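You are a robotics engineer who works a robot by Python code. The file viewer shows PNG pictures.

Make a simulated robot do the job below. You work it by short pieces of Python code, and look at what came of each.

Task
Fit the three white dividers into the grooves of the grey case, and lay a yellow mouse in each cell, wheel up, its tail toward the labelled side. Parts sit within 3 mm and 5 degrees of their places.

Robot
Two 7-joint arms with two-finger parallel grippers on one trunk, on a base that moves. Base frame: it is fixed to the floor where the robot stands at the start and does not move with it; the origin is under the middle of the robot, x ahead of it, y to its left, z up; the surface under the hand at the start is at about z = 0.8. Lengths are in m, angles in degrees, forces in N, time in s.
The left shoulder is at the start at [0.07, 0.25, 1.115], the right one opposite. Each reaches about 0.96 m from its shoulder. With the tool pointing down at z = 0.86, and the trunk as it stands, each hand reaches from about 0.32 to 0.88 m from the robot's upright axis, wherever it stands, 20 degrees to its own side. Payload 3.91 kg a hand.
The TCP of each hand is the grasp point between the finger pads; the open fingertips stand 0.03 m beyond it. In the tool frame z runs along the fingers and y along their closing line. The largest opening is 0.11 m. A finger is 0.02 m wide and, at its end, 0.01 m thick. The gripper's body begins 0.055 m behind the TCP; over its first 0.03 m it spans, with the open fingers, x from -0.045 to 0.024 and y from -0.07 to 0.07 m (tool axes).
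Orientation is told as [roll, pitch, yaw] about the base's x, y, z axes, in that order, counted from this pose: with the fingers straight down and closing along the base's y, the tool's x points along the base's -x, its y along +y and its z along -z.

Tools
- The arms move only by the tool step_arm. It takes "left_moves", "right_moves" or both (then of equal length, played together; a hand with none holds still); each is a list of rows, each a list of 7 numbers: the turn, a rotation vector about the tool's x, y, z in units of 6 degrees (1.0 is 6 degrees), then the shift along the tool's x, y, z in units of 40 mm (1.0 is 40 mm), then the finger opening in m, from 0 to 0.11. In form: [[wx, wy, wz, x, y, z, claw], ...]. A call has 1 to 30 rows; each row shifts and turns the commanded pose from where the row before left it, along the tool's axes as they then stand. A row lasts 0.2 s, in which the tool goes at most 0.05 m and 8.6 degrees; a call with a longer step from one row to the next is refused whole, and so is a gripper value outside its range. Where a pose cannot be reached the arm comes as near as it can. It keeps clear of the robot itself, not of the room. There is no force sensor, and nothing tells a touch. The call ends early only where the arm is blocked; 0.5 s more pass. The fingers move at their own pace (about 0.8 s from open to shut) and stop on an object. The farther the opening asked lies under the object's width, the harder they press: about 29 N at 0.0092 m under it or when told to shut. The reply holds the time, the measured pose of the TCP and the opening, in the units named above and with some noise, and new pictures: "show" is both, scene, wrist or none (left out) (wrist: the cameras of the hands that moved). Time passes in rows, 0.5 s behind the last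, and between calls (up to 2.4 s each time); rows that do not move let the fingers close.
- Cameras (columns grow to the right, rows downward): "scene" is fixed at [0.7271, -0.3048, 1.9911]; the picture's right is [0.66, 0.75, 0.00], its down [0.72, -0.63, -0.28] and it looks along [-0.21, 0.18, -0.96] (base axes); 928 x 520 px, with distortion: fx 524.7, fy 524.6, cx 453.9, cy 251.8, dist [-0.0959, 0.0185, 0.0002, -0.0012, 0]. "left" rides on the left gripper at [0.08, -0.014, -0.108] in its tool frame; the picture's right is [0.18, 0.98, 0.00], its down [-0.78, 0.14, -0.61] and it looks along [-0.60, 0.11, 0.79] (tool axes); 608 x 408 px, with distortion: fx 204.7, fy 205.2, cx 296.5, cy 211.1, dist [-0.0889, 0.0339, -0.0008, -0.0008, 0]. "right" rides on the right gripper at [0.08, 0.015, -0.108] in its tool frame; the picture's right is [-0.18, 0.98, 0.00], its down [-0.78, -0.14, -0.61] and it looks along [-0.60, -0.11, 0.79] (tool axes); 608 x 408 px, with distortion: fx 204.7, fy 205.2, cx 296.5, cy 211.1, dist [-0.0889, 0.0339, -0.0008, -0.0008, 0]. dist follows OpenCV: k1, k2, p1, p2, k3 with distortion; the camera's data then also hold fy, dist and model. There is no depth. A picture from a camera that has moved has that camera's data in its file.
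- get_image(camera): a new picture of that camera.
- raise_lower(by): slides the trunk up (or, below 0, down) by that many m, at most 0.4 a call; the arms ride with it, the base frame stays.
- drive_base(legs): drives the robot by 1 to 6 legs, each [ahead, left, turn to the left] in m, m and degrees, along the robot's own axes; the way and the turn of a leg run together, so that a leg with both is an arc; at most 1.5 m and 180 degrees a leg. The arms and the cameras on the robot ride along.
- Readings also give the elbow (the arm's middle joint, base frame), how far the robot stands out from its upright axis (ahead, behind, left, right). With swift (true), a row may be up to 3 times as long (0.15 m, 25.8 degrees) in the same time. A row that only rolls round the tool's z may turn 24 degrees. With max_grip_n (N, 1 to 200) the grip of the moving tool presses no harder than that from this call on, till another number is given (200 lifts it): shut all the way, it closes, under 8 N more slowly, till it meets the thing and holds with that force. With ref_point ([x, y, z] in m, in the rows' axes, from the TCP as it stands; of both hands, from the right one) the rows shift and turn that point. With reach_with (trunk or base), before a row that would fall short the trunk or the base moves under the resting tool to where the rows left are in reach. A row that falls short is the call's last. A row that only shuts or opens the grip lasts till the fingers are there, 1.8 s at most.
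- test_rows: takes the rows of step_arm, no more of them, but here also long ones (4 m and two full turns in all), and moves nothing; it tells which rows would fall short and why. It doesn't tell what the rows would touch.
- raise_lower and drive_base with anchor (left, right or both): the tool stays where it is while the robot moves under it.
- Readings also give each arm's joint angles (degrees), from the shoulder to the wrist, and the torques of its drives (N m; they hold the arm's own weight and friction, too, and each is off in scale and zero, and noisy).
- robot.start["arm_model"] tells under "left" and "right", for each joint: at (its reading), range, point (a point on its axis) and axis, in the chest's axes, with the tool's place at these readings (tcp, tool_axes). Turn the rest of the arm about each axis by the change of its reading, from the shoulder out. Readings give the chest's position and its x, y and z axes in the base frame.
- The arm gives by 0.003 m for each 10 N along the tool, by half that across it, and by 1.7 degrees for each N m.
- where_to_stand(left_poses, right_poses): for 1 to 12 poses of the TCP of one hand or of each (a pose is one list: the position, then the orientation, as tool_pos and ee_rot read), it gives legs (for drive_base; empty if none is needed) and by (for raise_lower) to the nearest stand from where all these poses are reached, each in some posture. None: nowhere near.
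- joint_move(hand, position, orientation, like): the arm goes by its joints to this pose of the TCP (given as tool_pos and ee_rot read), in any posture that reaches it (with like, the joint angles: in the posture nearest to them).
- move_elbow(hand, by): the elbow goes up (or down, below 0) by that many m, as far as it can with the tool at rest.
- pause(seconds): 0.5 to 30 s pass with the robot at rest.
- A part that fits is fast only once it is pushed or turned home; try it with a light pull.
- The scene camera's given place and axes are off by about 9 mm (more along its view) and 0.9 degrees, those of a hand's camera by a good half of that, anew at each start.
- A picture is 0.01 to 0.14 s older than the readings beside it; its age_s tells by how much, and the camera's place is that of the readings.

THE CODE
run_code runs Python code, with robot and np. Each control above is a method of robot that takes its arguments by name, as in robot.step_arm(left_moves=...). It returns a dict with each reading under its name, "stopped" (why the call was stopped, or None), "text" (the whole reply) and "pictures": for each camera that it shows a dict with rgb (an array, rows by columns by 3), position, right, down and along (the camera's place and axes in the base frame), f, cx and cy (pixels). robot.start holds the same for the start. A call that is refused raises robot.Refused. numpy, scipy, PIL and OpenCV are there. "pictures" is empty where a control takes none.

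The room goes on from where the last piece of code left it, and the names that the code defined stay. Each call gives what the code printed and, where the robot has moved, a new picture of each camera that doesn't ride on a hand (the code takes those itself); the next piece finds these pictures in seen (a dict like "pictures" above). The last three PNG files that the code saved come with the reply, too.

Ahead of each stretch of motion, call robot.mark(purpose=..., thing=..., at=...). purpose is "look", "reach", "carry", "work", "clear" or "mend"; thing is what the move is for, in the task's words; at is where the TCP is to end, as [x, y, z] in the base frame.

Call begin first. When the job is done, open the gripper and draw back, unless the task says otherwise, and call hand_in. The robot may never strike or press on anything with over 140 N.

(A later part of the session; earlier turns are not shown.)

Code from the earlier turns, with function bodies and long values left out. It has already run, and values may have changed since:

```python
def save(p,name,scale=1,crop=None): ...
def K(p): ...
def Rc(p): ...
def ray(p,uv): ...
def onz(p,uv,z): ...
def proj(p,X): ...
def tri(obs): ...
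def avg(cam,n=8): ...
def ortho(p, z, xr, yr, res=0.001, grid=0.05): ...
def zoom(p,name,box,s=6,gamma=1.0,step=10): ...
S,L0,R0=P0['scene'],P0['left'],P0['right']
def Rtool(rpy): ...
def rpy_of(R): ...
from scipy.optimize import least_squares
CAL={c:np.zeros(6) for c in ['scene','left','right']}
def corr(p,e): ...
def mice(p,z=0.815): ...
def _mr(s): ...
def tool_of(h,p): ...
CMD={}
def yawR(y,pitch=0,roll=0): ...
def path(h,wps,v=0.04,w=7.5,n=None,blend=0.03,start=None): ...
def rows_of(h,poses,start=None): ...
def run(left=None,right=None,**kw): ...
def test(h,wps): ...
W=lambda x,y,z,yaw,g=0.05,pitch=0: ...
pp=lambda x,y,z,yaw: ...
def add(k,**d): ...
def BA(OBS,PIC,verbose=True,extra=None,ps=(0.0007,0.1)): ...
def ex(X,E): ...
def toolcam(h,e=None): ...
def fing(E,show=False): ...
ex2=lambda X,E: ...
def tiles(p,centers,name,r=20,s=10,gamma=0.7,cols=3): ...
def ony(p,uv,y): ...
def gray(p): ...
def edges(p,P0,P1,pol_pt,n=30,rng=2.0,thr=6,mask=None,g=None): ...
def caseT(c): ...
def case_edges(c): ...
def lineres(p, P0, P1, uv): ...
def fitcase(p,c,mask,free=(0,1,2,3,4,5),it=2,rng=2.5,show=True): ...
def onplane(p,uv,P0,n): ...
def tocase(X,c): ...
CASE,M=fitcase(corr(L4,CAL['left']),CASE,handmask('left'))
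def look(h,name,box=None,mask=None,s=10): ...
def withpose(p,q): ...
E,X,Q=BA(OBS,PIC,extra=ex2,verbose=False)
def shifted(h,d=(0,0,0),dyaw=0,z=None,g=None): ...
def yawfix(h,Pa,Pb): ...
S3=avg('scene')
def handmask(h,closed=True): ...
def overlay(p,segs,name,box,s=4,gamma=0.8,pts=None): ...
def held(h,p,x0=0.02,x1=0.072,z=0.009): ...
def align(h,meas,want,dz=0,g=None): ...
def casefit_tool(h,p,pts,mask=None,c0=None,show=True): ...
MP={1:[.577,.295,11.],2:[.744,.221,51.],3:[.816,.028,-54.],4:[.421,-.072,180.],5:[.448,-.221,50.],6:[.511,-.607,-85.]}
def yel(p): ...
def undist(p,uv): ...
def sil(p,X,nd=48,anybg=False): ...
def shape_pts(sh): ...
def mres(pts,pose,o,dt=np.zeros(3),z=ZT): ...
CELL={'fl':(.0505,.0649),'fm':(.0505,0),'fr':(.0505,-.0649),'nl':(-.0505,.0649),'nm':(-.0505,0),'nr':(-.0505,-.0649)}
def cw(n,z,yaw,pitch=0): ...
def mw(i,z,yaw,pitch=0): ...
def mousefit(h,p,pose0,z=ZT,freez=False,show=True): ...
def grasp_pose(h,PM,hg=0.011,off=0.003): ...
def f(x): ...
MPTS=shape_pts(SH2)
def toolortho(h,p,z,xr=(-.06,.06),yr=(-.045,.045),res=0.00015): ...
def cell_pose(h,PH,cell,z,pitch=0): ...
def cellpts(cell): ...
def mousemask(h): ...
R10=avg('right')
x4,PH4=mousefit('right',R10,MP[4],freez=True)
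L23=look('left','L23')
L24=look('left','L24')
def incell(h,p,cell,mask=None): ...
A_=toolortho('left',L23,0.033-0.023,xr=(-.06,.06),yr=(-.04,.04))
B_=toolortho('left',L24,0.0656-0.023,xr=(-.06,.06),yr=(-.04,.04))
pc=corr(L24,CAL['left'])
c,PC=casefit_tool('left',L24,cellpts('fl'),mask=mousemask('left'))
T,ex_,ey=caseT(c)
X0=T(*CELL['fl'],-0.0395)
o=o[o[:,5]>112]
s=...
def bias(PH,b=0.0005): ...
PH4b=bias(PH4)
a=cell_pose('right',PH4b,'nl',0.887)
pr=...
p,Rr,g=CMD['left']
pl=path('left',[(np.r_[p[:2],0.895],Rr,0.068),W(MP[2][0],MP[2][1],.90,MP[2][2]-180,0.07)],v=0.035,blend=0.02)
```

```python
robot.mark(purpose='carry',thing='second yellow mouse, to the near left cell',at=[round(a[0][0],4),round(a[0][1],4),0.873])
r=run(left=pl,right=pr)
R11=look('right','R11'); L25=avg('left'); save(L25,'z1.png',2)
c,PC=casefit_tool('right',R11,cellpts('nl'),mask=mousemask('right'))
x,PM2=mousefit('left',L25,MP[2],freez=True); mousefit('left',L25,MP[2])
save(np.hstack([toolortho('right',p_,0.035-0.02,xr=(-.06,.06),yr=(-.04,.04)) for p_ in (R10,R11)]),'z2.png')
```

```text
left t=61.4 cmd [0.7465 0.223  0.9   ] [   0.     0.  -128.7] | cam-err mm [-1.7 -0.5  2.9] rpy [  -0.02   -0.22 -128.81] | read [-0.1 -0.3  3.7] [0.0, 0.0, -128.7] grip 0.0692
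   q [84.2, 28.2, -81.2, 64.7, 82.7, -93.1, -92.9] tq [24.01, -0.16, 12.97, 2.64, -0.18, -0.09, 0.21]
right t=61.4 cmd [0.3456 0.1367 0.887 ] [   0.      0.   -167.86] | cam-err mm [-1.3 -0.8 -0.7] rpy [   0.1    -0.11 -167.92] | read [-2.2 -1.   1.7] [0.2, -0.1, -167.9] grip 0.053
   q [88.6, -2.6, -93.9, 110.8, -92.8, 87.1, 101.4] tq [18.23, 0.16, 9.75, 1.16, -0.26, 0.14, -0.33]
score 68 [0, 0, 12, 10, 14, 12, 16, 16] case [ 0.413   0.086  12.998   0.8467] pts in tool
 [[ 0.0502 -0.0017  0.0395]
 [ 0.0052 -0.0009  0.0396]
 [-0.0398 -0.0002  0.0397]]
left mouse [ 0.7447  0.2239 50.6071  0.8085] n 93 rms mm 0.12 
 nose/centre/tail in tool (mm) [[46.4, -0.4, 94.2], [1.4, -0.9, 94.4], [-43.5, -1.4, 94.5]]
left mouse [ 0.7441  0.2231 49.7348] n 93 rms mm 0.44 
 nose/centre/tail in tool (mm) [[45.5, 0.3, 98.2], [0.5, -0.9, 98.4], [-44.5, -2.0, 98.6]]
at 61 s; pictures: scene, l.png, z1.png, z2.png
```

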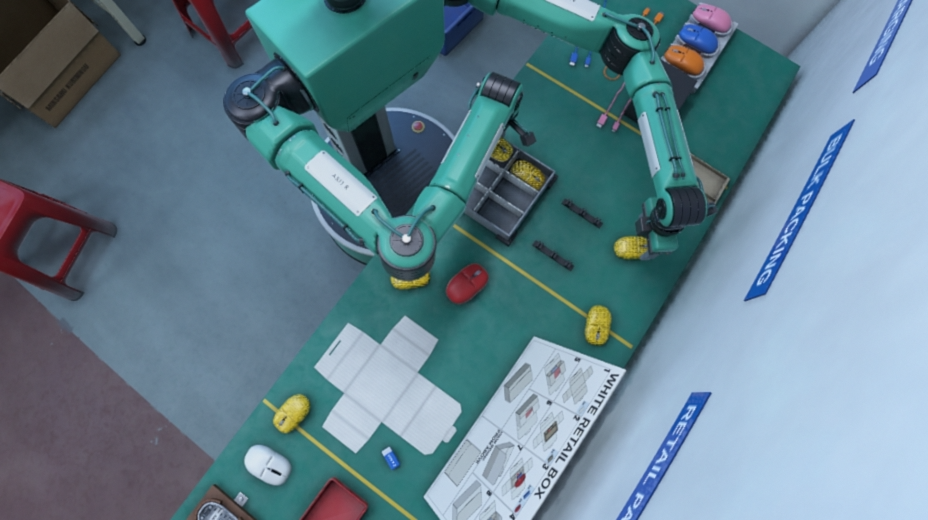

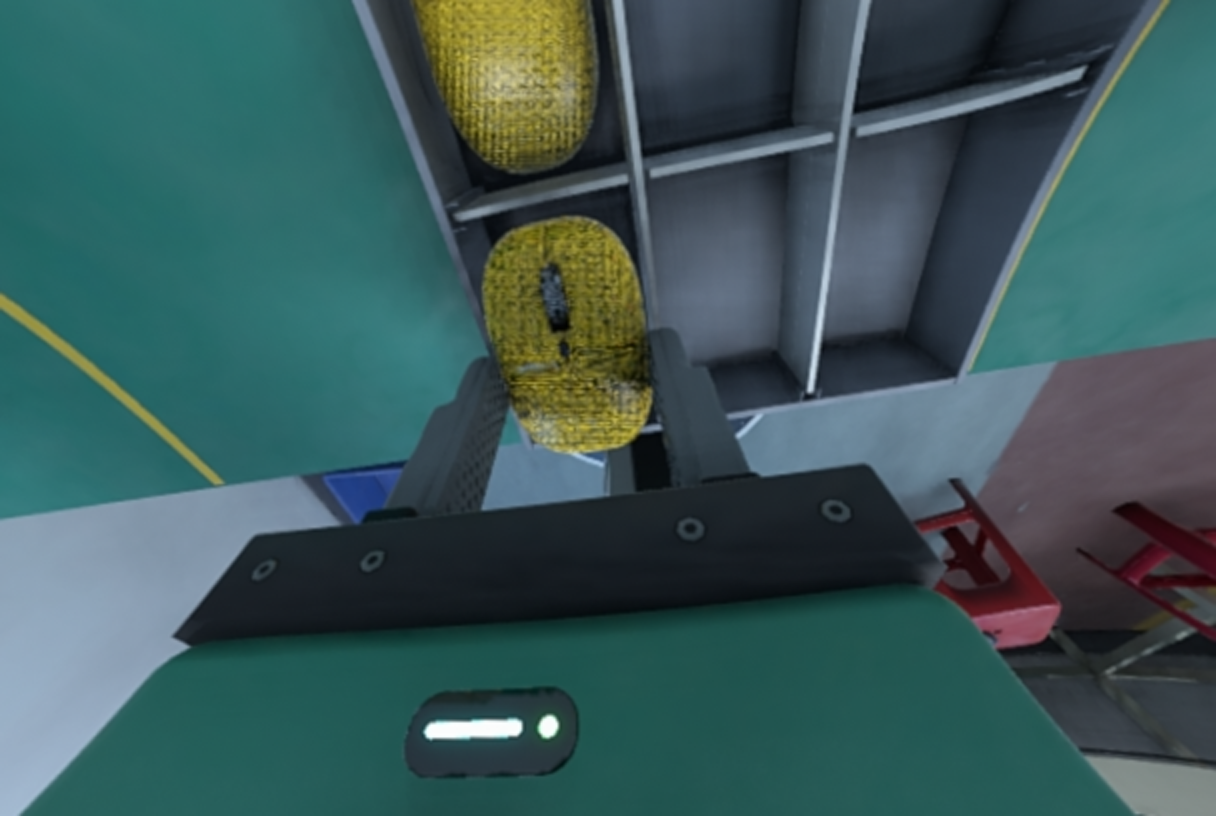

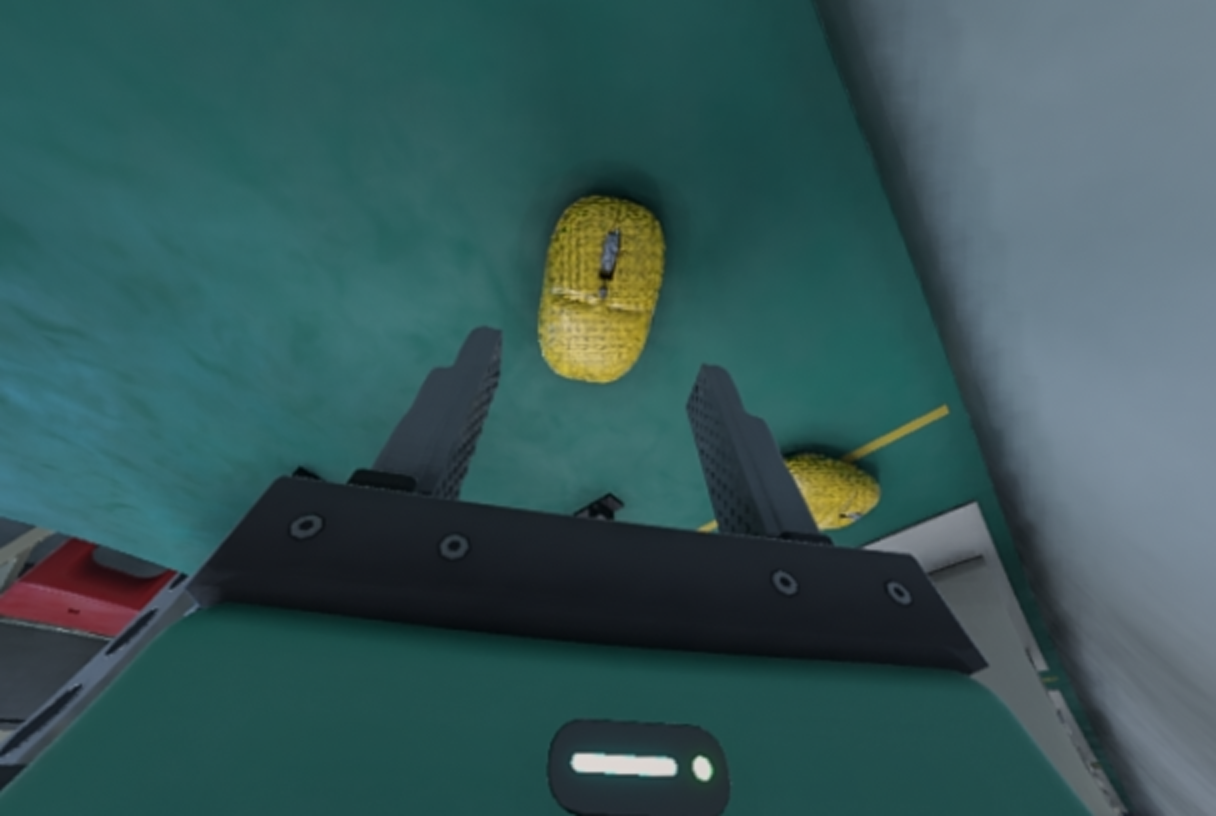

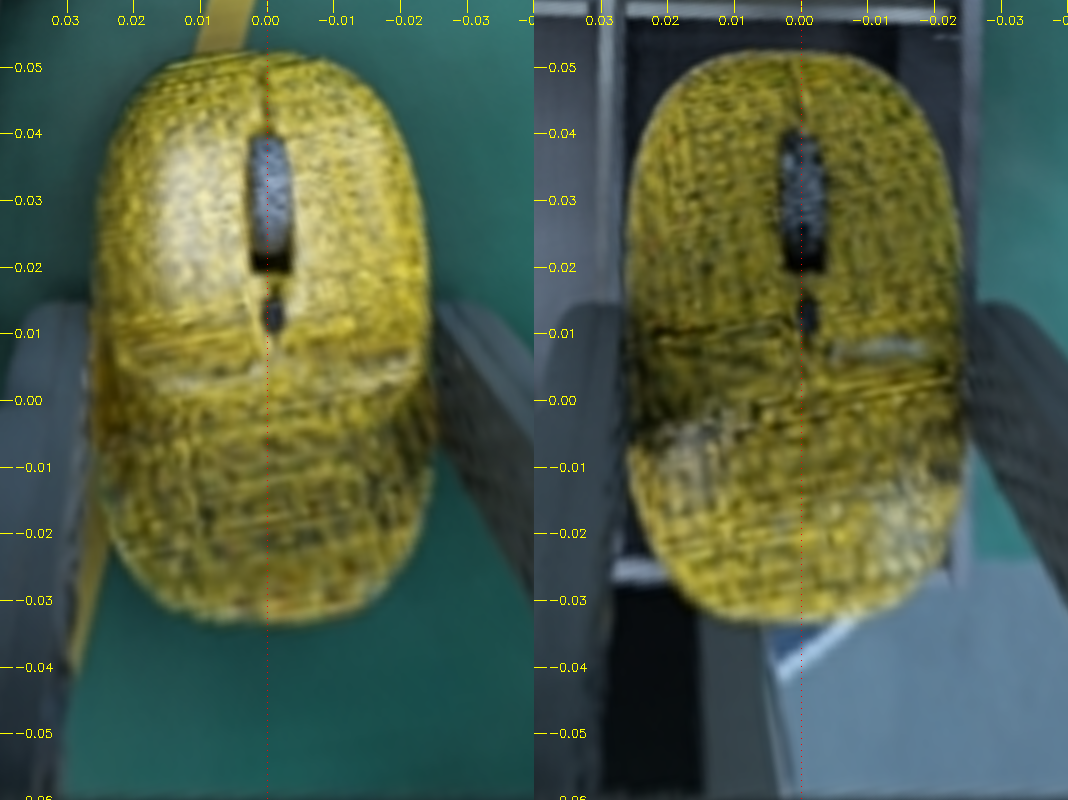

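```python
pc=corr(R11,CAL['right']); T,ex_,ey=caseT(c)
zoom(R11,'z1.png',(215,50,345,130),10,0.55)
def divline(pc,c,y0,y1,z=-0.002):
    T,ex_,ey=caseT(c); out=[]
    for s in(-1,1):
        m=edges(pc,T(s*.0013,y0,z),T(s*.0013,y1,z),-s*ex_,n=20,rng=2.5,thr=3)
        if len(m): out.append(np.median(tocase(onz(pc,m[:,1:],c[6]+z),c)[:,0]))
    return np.array(out)*1000
print('A top edges in case x',divline(pc,c,.04,.088),divline(pc,c,-.026,.026),divline(pc,c,-.088,-.04))
X0=T(*CELL['fl'],-0.0395); o=sil(pc,T(.025,.065,-.025),nd=96,anybg=True)
print(tocase(onz(pc,[(260,86.3)],c[6]-0.0395+0.006),c))
s=least_squares(lambda x:mres(MPTS,x,o,z=X0[2])/0.0003,np.r_[X0[:2],c[2]],x_scale=[.001,.001,1],loss='cauchy')
print((tocase(np.r_[s.x[:2],0],c)[:2]-CELL['fl'])*1000,s.x[2]-c[2],len(o),(np.abs(s.fun)<1.5).sum())
```

```text
A top edges in case x [-2.0425  0.5083] [-1.8111  0.7457] [-1.5641  1.0016]
[[ 0.0052  0.0742 -0.0335]]
[0.8334 1.1115] -3.088914300021708 50 34
at 61 s; pictures: z1.png
```

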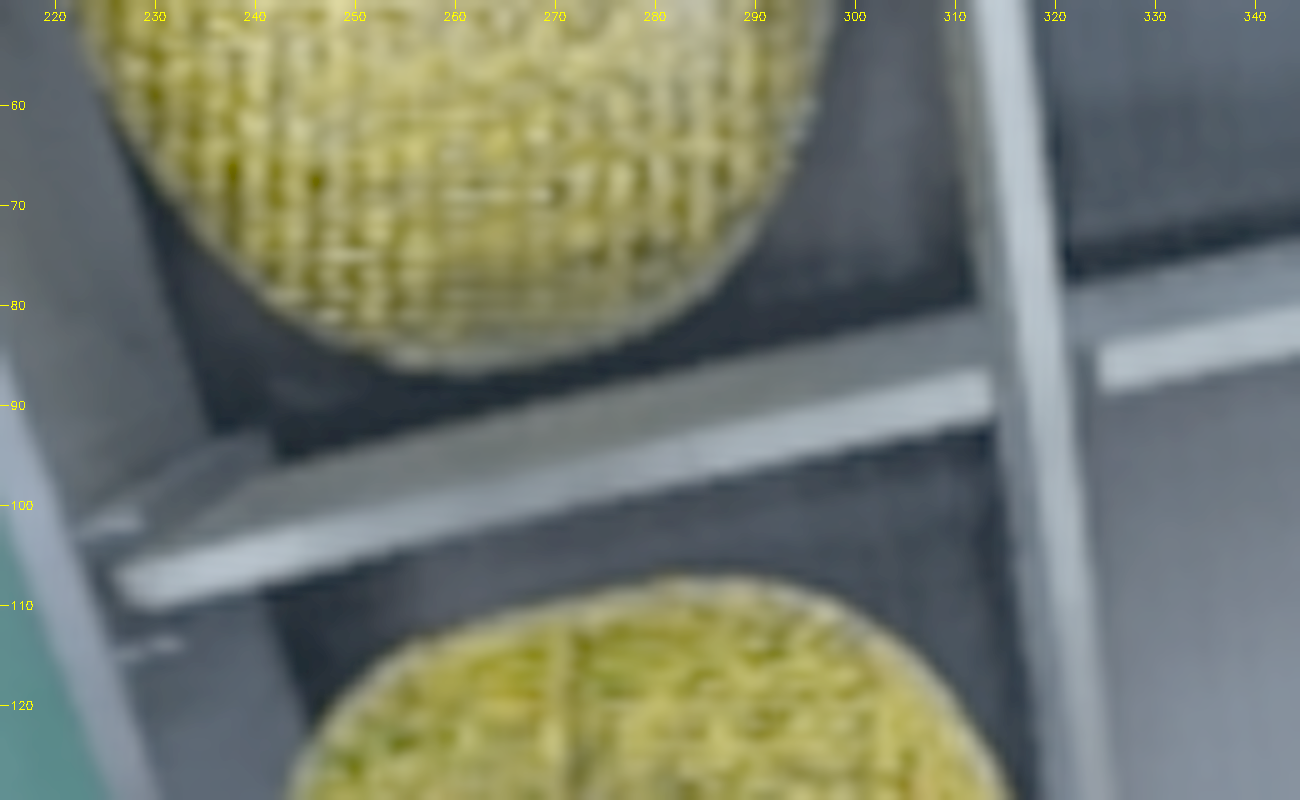

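```python
PC2=PC.copy(); PC2[:,0]-=0.0004
a=align('right',PC2,PH4,dz=-(PC[1,2]-0.0262))
gl=grasp_pose('left',PM2,hg=0.010)
pl=path('left',[gl],v=0.02); pl+=[(gl[0],gl[1],0.0)]*5
pr=path('right',[a],v=0.006); pr+=[a]*(len(pl)-len(pr)-2)+[(a[0],a[1],0.068)]*2
print(len(pl),len(pr))
robot.mark(purpose='carry',thing='second yellow mouse, into the near left cell',at=[float(v) for v in a[0].round(4)])
r=run(left=pl,right=pr,max_grip_n=15)
R12=look('right','R12'); L26=avg('left'); save(L26,'z1.png',2)
incell('right',R12,'nl')
x2,PH2=mousefit('left',L26,MP[2],freez=True)
save(np.hstack([toolortho('right',R11,0.035-0.025,xr=(-.06,.06),yr=(-.04,.04)),(255*(toolortho('right',R12,0.0657-0.025,xr=(-.06,.06),yr=(-.04,.04))/255.)**.7).astype(np.uint8)]),'z2.png')
```

```text
turn 0.01 shift [  1.    0.8 -13.4]
turn -0.58 shift [ -1.9  -0.4 -59.4]
10 10
left t=64.8 cmd [0.7446 0.2226 0.8406] [   0.      0.   -129.28] | cam-err mm [-1.3 -0.1  3.1] rpy [  -0.24   -0.24 -129.25] | read [-1.5  1.   2.9] [-0.2, -0.2, -129.3] grip 0.0528
   q [79.8, 28.0, -82.9, 63.9, 80.8, -88.2, -93.8] tq [23.54, 0.54, 12.9, 2.37, -0.1, -0.03, 0.2]
right t=64.8 cmd [0.3467 0.1376 0.8736] [   0.      0.   -167.86] | cam-err mm [-0.5 -0.7  0.1] rpy [   0.15   -0.19 -167.95] | read [-0.1  0.3  1.5] [0.3, -0.2, -167.9] grip 0.0679
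   q [87.4, -2.8, -95.4, 110.1, -94.3, 86.2, 101.1] tq [18.38, -0.24, 9.67, 1.61, -0.33, 0.09, -0.21]
nl offset mm [-2.5  0.8] yaw -0.7 inliers 70 of 96
left mouse [ 0.7445  0.2241 50.7106  0.809 ] n 82 rms mm 0.13 
 nose/centre/tail in tool (mm) [[47.1, 0.1, 34.5], [2.1, 0.1, 34.7], [-42.9, 0.0, 34.9]]
at 65 s; pictures: scene, l.png, z1.png, z2.png
```

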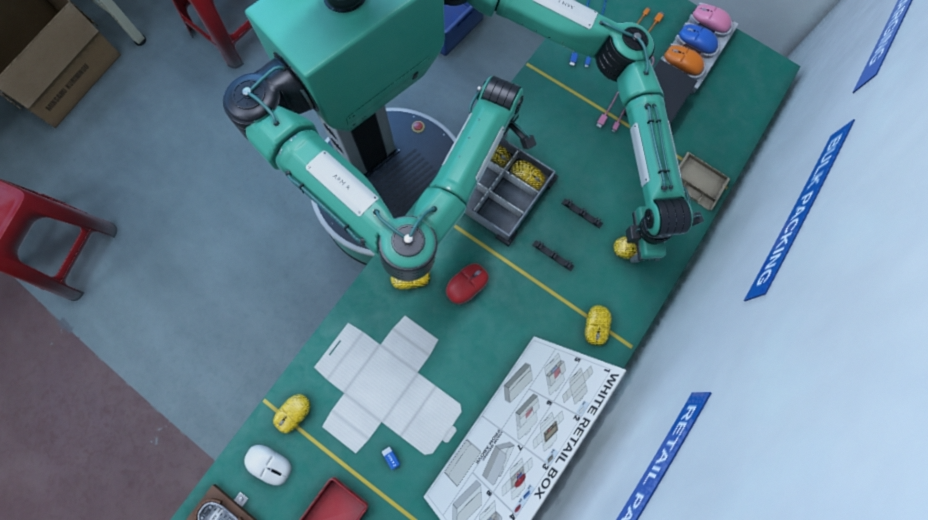

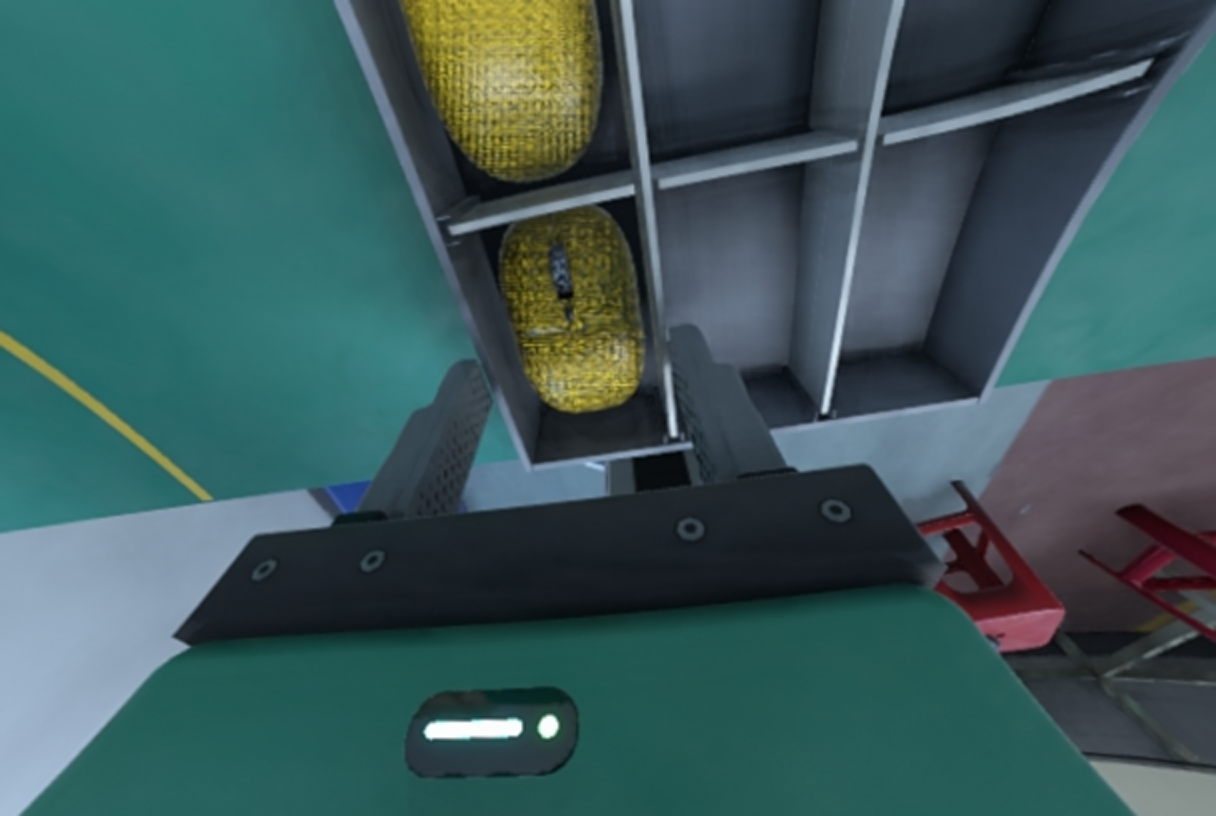

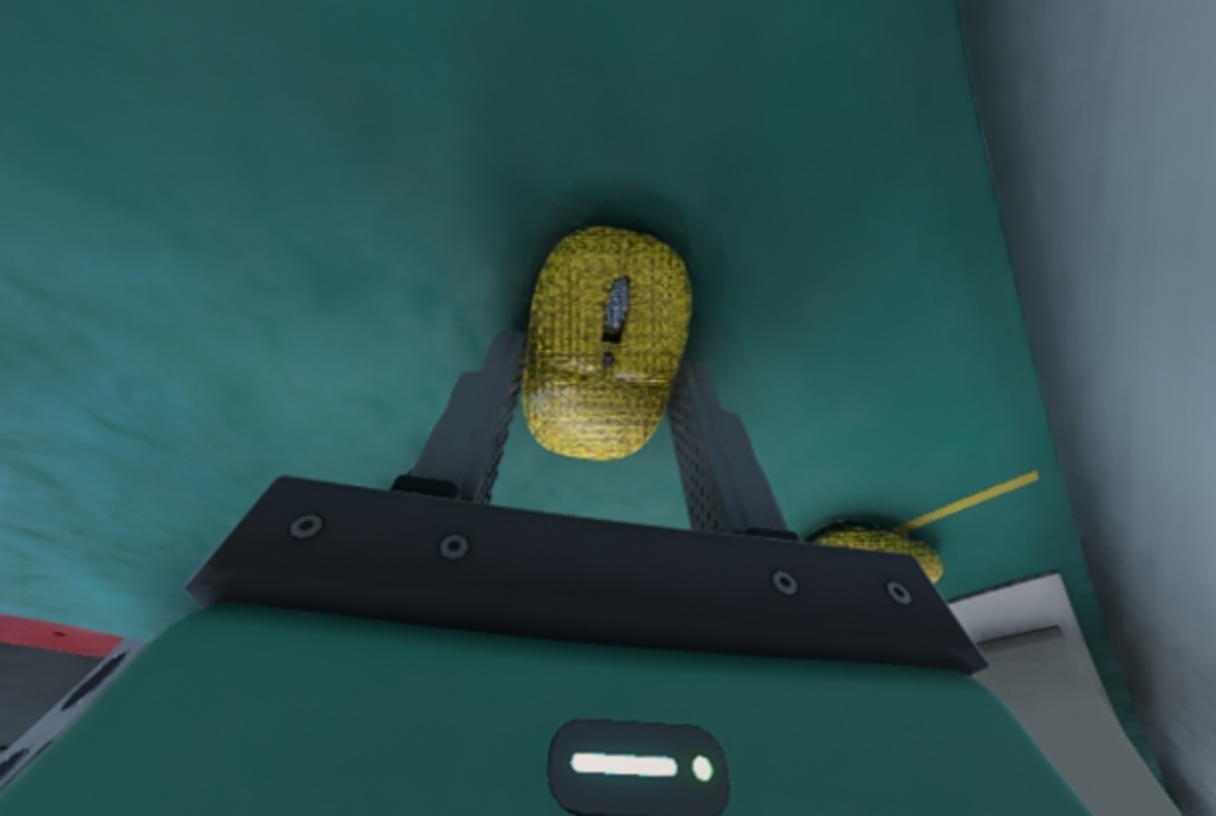

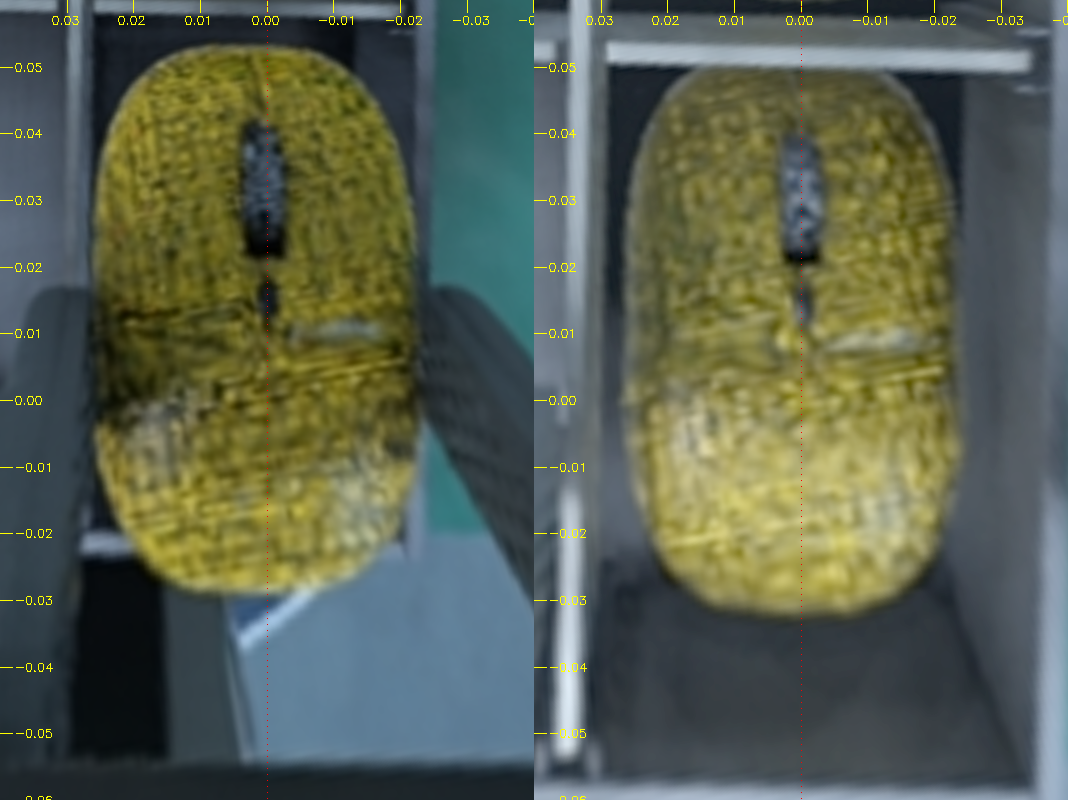

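```python
a=cell_pose('left',PH2,'fm',0.886); p,Rr,g=CMD['left']
pl=path('left',[(np.r_[p[:2],0.875],Rr,0),(np.r_[p[:2]+(a[0]-p)[:2]*.12,0.90],Rr,0),(np.r_[a[0][:2],0.90],a[1],0),a],v=0.032,blend=0.015)
p,Rr,g=CMD['right']
pr=path('right',[(np.r_[p[:2],0.90],Rr,0.068),W(MP[5][0],MP[5][1],.90,MP[5][2]-180,0.07)],v=0.04,blend=0.015)
print(len(pl),len(pr))
n=max(len(pl),len(pr)); t=robot.test_rows(left_moves=rows_of('left',pl+[pl[-1]]*(n-len(pl))),right_moves=rows_of('right',pr+[pr[-1]]*(n-len(pr))))['text']; print(t)
assert t=='every row is in reach'
robot.mark(purpose='carry',thing='third yellow mouse, to the far middle cell',at=[round(a[0][0],4),round(a[0][1],4),0.871])
r=run(left=pl,right=pr)
L27=look('left','L27'); R13=avg('right'); save(R13,'z1.png',2)
c,PC=casefit_tool('left',L27,cellpts('fm'),mask=mousemask('left'))
print('A top',divline(corr(L27,CAL['left']),c,-.088,-.065),divline(corr(L27,CAL['left']),c,.065,.088))
x,PM5=mousefit('right',R13,MP[5],freez=True); mousefit('right',R13,MP[5])
```

```text
13 12
every row is in reach
left t=68.4 cmd [0.4596 0.0969 0.886 ] [   0.      0.   -166.91] | cam-err mm [-0.5 -0.7  1.8] rpy [  -0.13   -0.43 -167.01] | read [-0.6 -1.5  4.4] [-0.1, -0.4, -167.1] grip 0.0528
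   q [78.4, 34.8, -83.1, 120.5, 82.0, -94.9, -82.3] tq [17.98, 1.11, 13.93, 2.21, -0.09, 0.01, 0.13]
right t=68.4 cmd [ 0.45  -0.218  0.9  ] [   0.     0.  -121.7] | cam-err mm [-3.2 -2.2  0.4] rpy [   0.01   -0.01 -122.  ] | read [-2.2 -1.8  0.8] [0.1, -0.1, -122.1] grip 0.069
   q [90.3, 55.0, -94.7, 127.9, -92.9, 86.3, 15.0] tq [14.98, -0.22, 8.88, 1.16, -0.29, 0.16, -0.17]
score 112 [25, 16, 22, 21, 0, 0, 14, 15] case [ 0.412   0.0861 13.1666  0.8473] pts in tool
 [[ 0.0477 -0.001   0.0401]
 [ 0.0027 -0.0008  0.0405]
 [-0.0423 -0.0007  0.0408]]
A top [-1.0374  0.9117] [-2.2731  0.5839]
right mouse [ 0.4489 -0.217  58.2072  0.8061] n 96 rms mm 0.18 
 nose/centre/tail in tool (mm) [[48.8, -0.1, 94.3], [3.8, 0.1, 94.3], [-41.2, 0.3, 94.3]]
right mouse [ 0.4486 -0.2174 58.2994] n 96 rms mm 0.17 
 nose/centre/tail in tool (mm) [[48.3, -0.3, 95.9], [3.3, -0.0, 95.9], [-41.7, 0.2, 95.9]]
at 68 s; pictures: scene, l.png, z1.png
```

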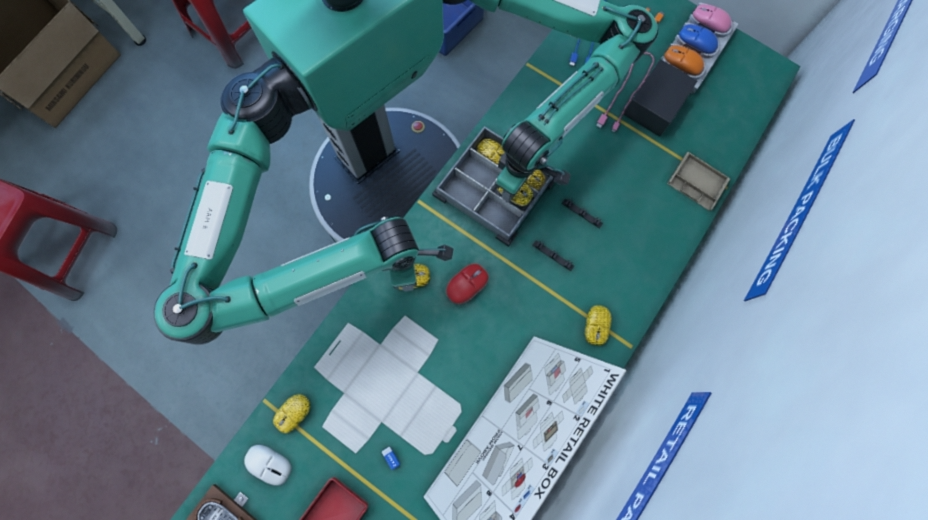

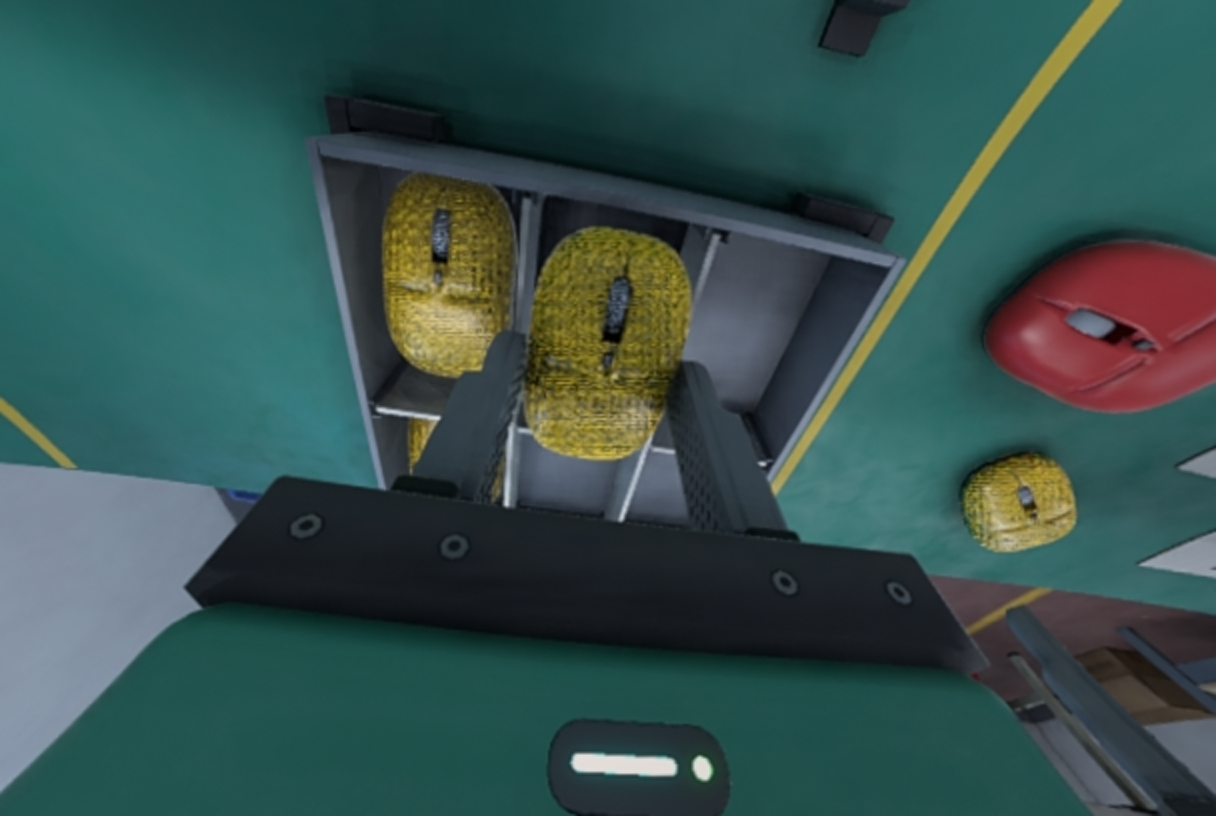

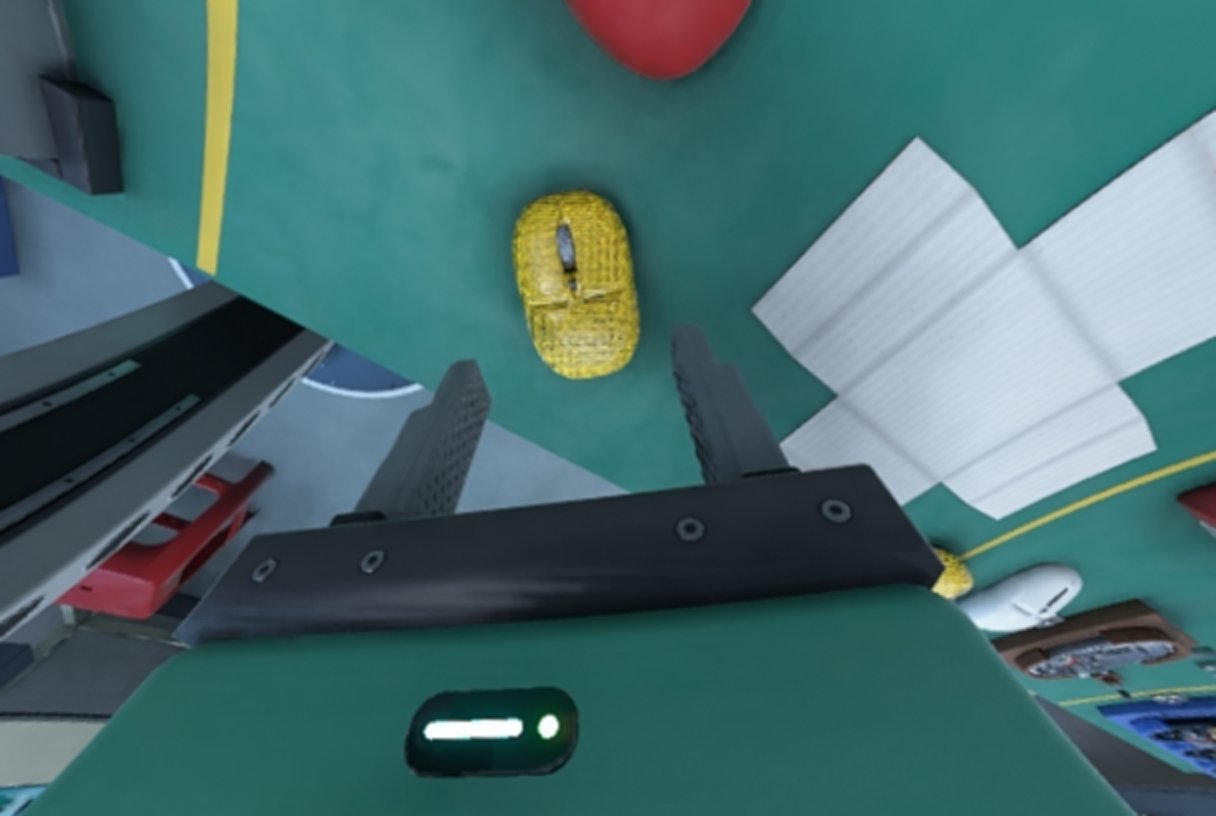

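```python
def put_and_grip(hp,PC,PH,rimz,hg_,PM,name,gpose=None):
    a=align(hp,PC,bias(PH,0.0003),dz=-(PC[1,2]-rimz)); D={}
    pp=path(hp,[a],v=0.006)
    if hg_:
        g=gpose or grasp_pose(hg_,PM,hg=0.010); pg=path(hg_,[g],v=0.02); pg+=[(g[0],g[1],0.0)]*max(4,len(pp)+4-len(pg)); D[hg_]=pg
        pp+=[a]*(len(pg)-len(pp)-2)+[(a[0],a[1],0.068)]*2
    else: pp+=[a,a,(a[0],a[1],0.068)]
    D[hp]=pp
    robot.mark(purpose='carry',thing=name,at=[float(v) for v in a[0].round(4)])
    return run(**D,max_grip_n=15)
r=put_and_grip('left',PC,PH2,0.0247,'right',PM5,'third yellow mouse, into the far middle cell')
L28=look('left','L28'); R14=avg('right'); save(R14,'z1.png',2)
incell('left',L28,'fm')
x5,PH5=mousefit('right',R14,MP[5],freez=True)
save(np.hstack([toolortho('left',L27,0.0347-0.025,xr=(-.06,.06),yr=(-.04,.04)),(255*(toolortho('left',L28,0.0642-0.025,xr=(-.06,.06),yr=(-.04,.04))/255.)**.7).astype(np.uint8)]),'z2.png')
```

```text
turn 0.21 shift [  0.7   1.1 -15.8]
turn 0.21 shift [  0.9   0.4 -59.3]
left t=71.7 cmd [0.4603 0.098  0.8702] [   0.     0.  -166.7] | cam-err mm [-0.6  0.1  3.3] rpy [   0.02    0.16 -166.55] | read [-0.7  0.3  3.2] [-0.2, 0.2, -166.6] grip 0.0679
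   q [77.9, 35.2, -85.7, 120.5, 79.6, -92.7, -82.0] tq [17.48, 1.05, 13.32, 2.7, -0.09, -0.04, 0.15]
right t=71.7 cmd [ 0.4509 -0.2176  0.8407] [   0.      0.   -121.49] | cam-err mm [-2.  -0.6  1.4] rpy [  -0.3    -0.19 -121.62] | read [-1.8 -0.3  2.8] [-0.3, -0.1, -121.4] grip 0.0531
   q [84.3, 54.0, -98.4, 125.9, -100.3, 81.5, 14.4] tq [15.5, 1.54, 8.83, 2.45, -0.21, 0.12, -0.22]
fm offset mm [-3.1  0.8] yaw 0.0 inliers 56 of 96
right mouse [ 0.4497 -0.2166 57.749   0.8066] n 82 rms mm 0.15 
 nose/centre/tail in tool (mm) [[47.0, 0.5, 35.4], [2.0, -0.0, 35.5], [-43.0, -0.5, 35.7]]
at 72 s; pictures: scene, l.png, z1.png, z2.png
```

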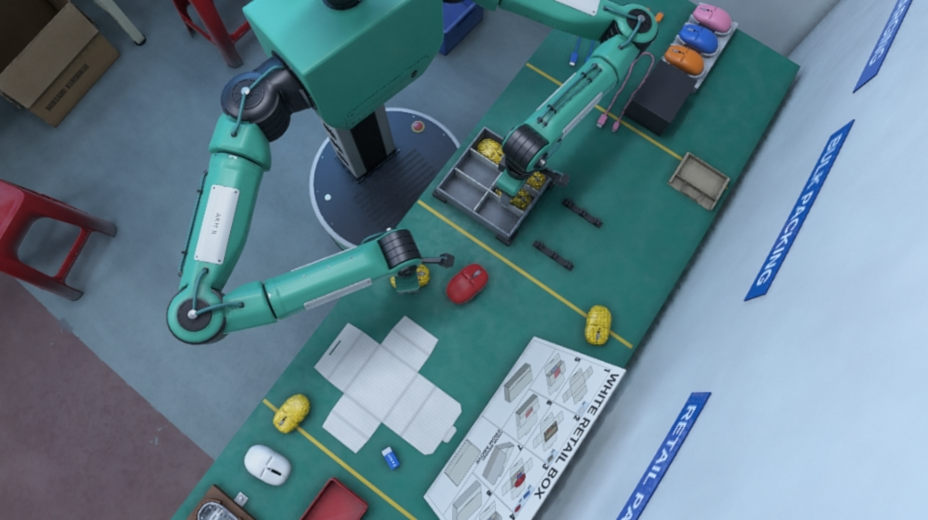

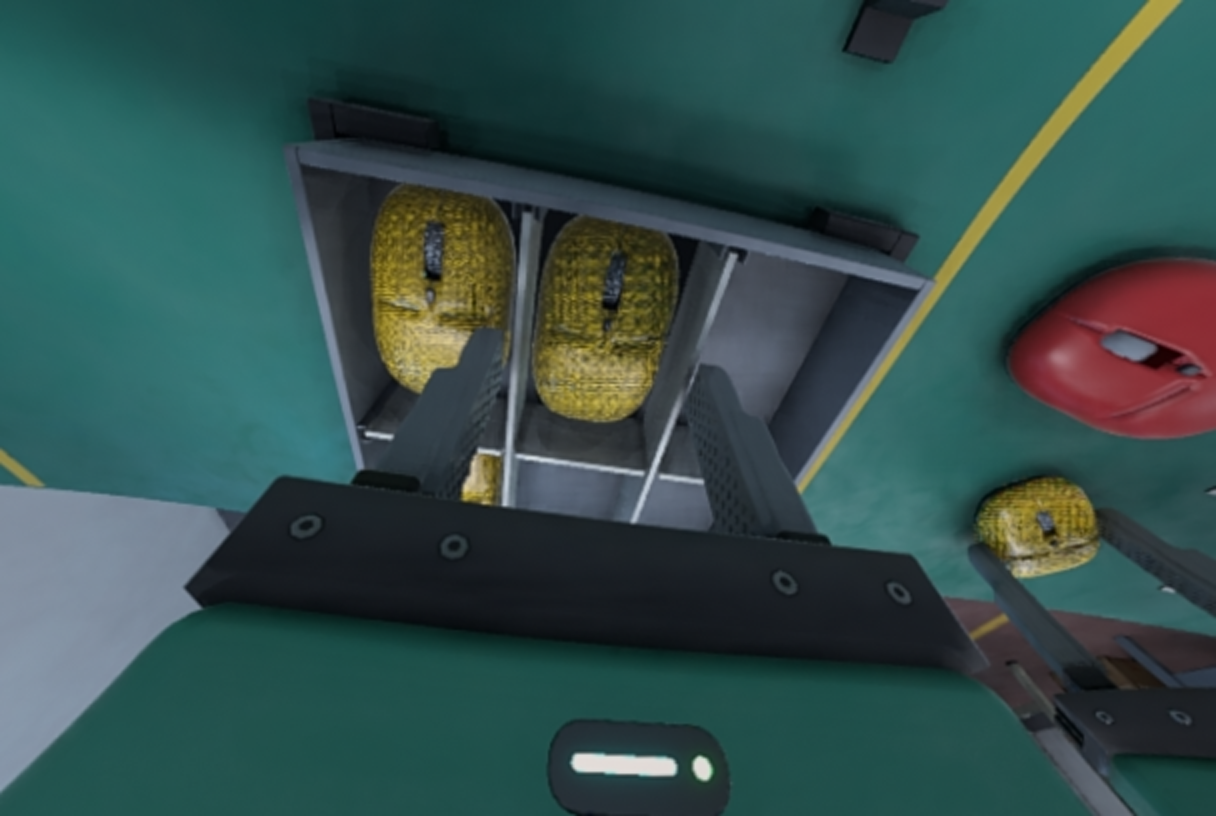

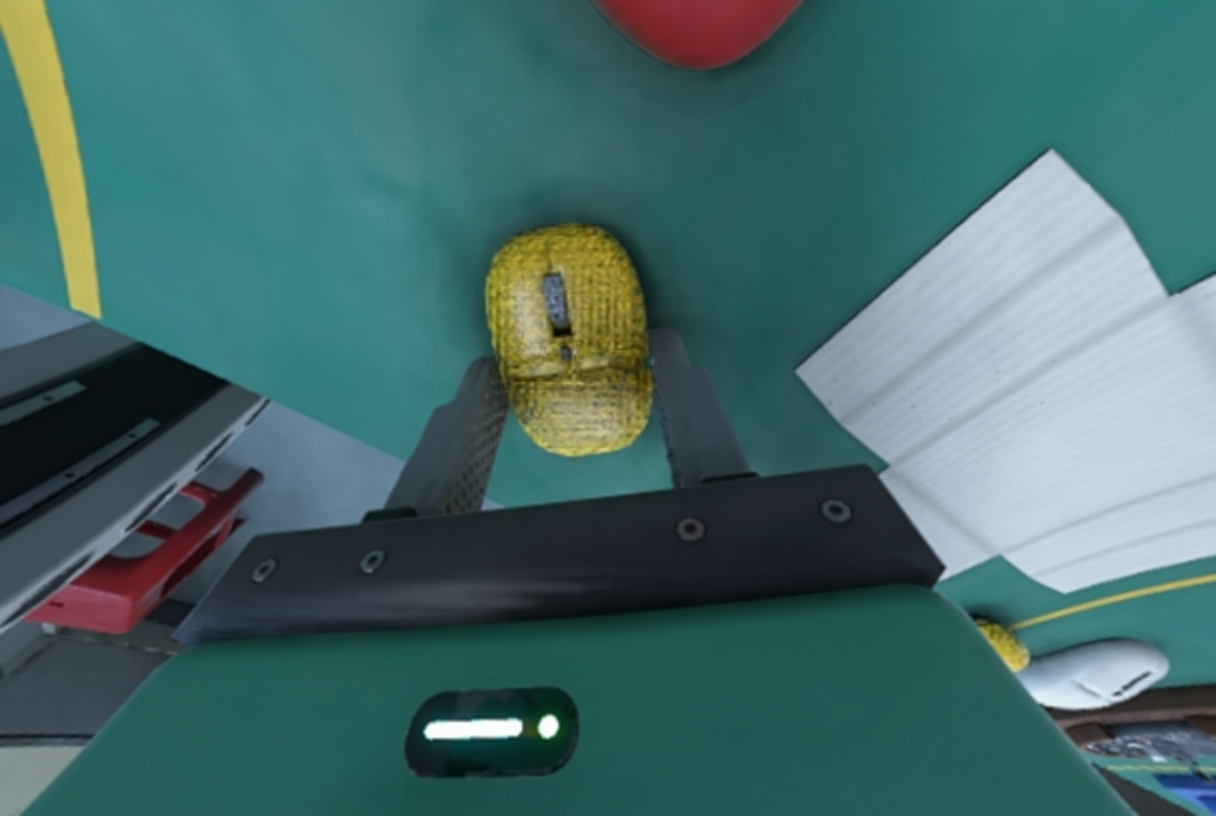

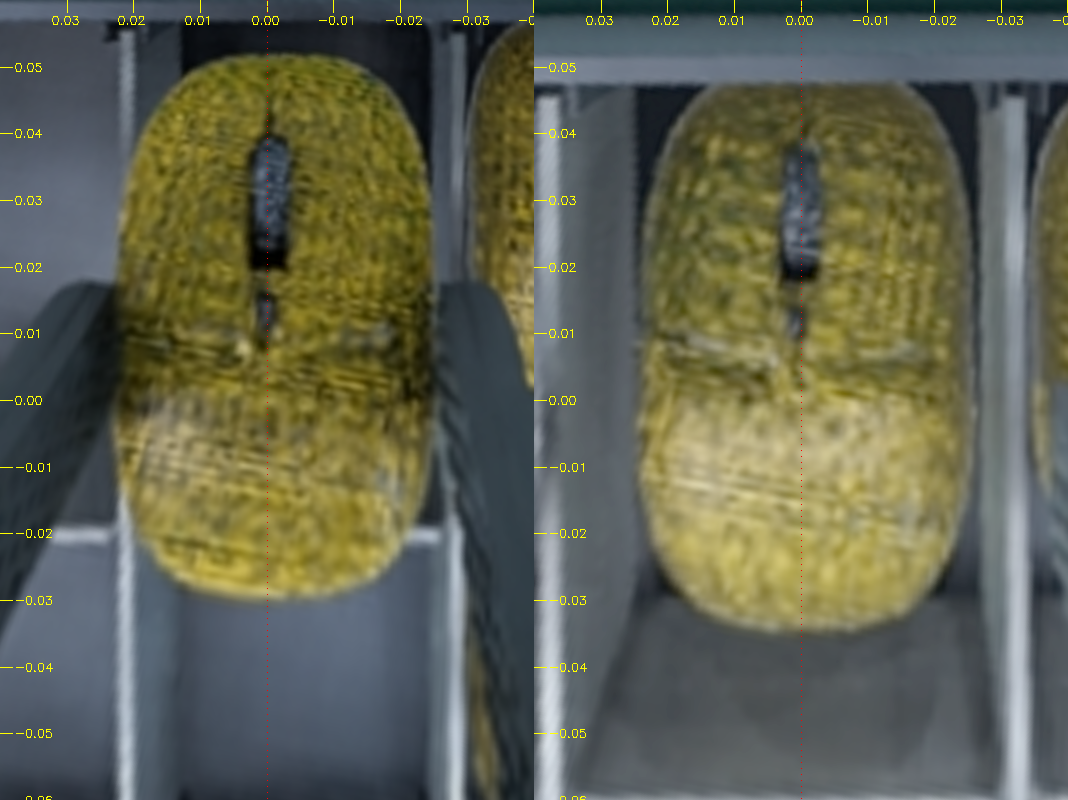

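```python
pc=corr(L25,CAL['left'])
print('table back edge',tocase(onz(pc,[(409,2),(428,60),(450,115),(475,185),(494,255)],0.807),CASE)[:,:2].tolist())
Sc=corr(S3,CAL['scene'])
print('sign top-left',tri([(Sc,(625.5,369)),(corr(R0,CAL['right']),(345,243))])[0],onz(Sc,(625.5,369),0.9),onz(Sc,(625.5,369),1.0))
print('sign back foot',onz(pc,(489,251),0.807),tocase(onz(pc,(489,251),0.807),CASE),'front',tocase(X['sign'],CASE))
print('M3',tocase(np.array([.818,.029,.8]),CASE))
for pt in(-8,-12,-16):
  for roll in (0,):
    Rr=yawR(-53,pt,roll); t=np.array([.818,.029,.84])
    Cn=np.array([[x,y,z] for x in(-.045,.024) for y in(-.07,.07) for z in(-.055,-.085)])@Rr.T+t
    k=tocase(Cn,CASE); print(pt,'max case x',k[:,0].max().round(3),'min case y',k[:,1].min().round(3))
zoom(L25,'z1.png',(380,100,608,408),4,0.7,20)
zoom(seen['scene'],'z2.png',(370,100,700,400),4,0.8,20)
```

```text
table back edge [[0.48351781894852064, 0.08772079105380498], [0.4820621174994566, 0.04598311175347678], [0.4824506898170971, -0.00900284201578963], [0.4815948411400687, -0.10822252545832349], [0.47441117485698864, -0.27095000837597627]]
sign top-left [ 0.9284 -0.0215  0.7854] [ 0.9145 -0.0169  0.9   ] [ 0.8974 -0.0434  1.    ]
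sign back foot [ 0.9279 -0.0563  0.807 ] [ 0.4703 -0.2545 -0.041 ] front [ 0.2767 -0.2503 -0.0388]
M3 [ 0.3826 -0.1466 -0.048 ]
-8 max case x 0.462 min case y -0.209
-12 max case x 0.46 min case y -0.205
-16 max case x 0.458 min case y -0.201
at 72 s; pictures: z1.png, z2.png
```

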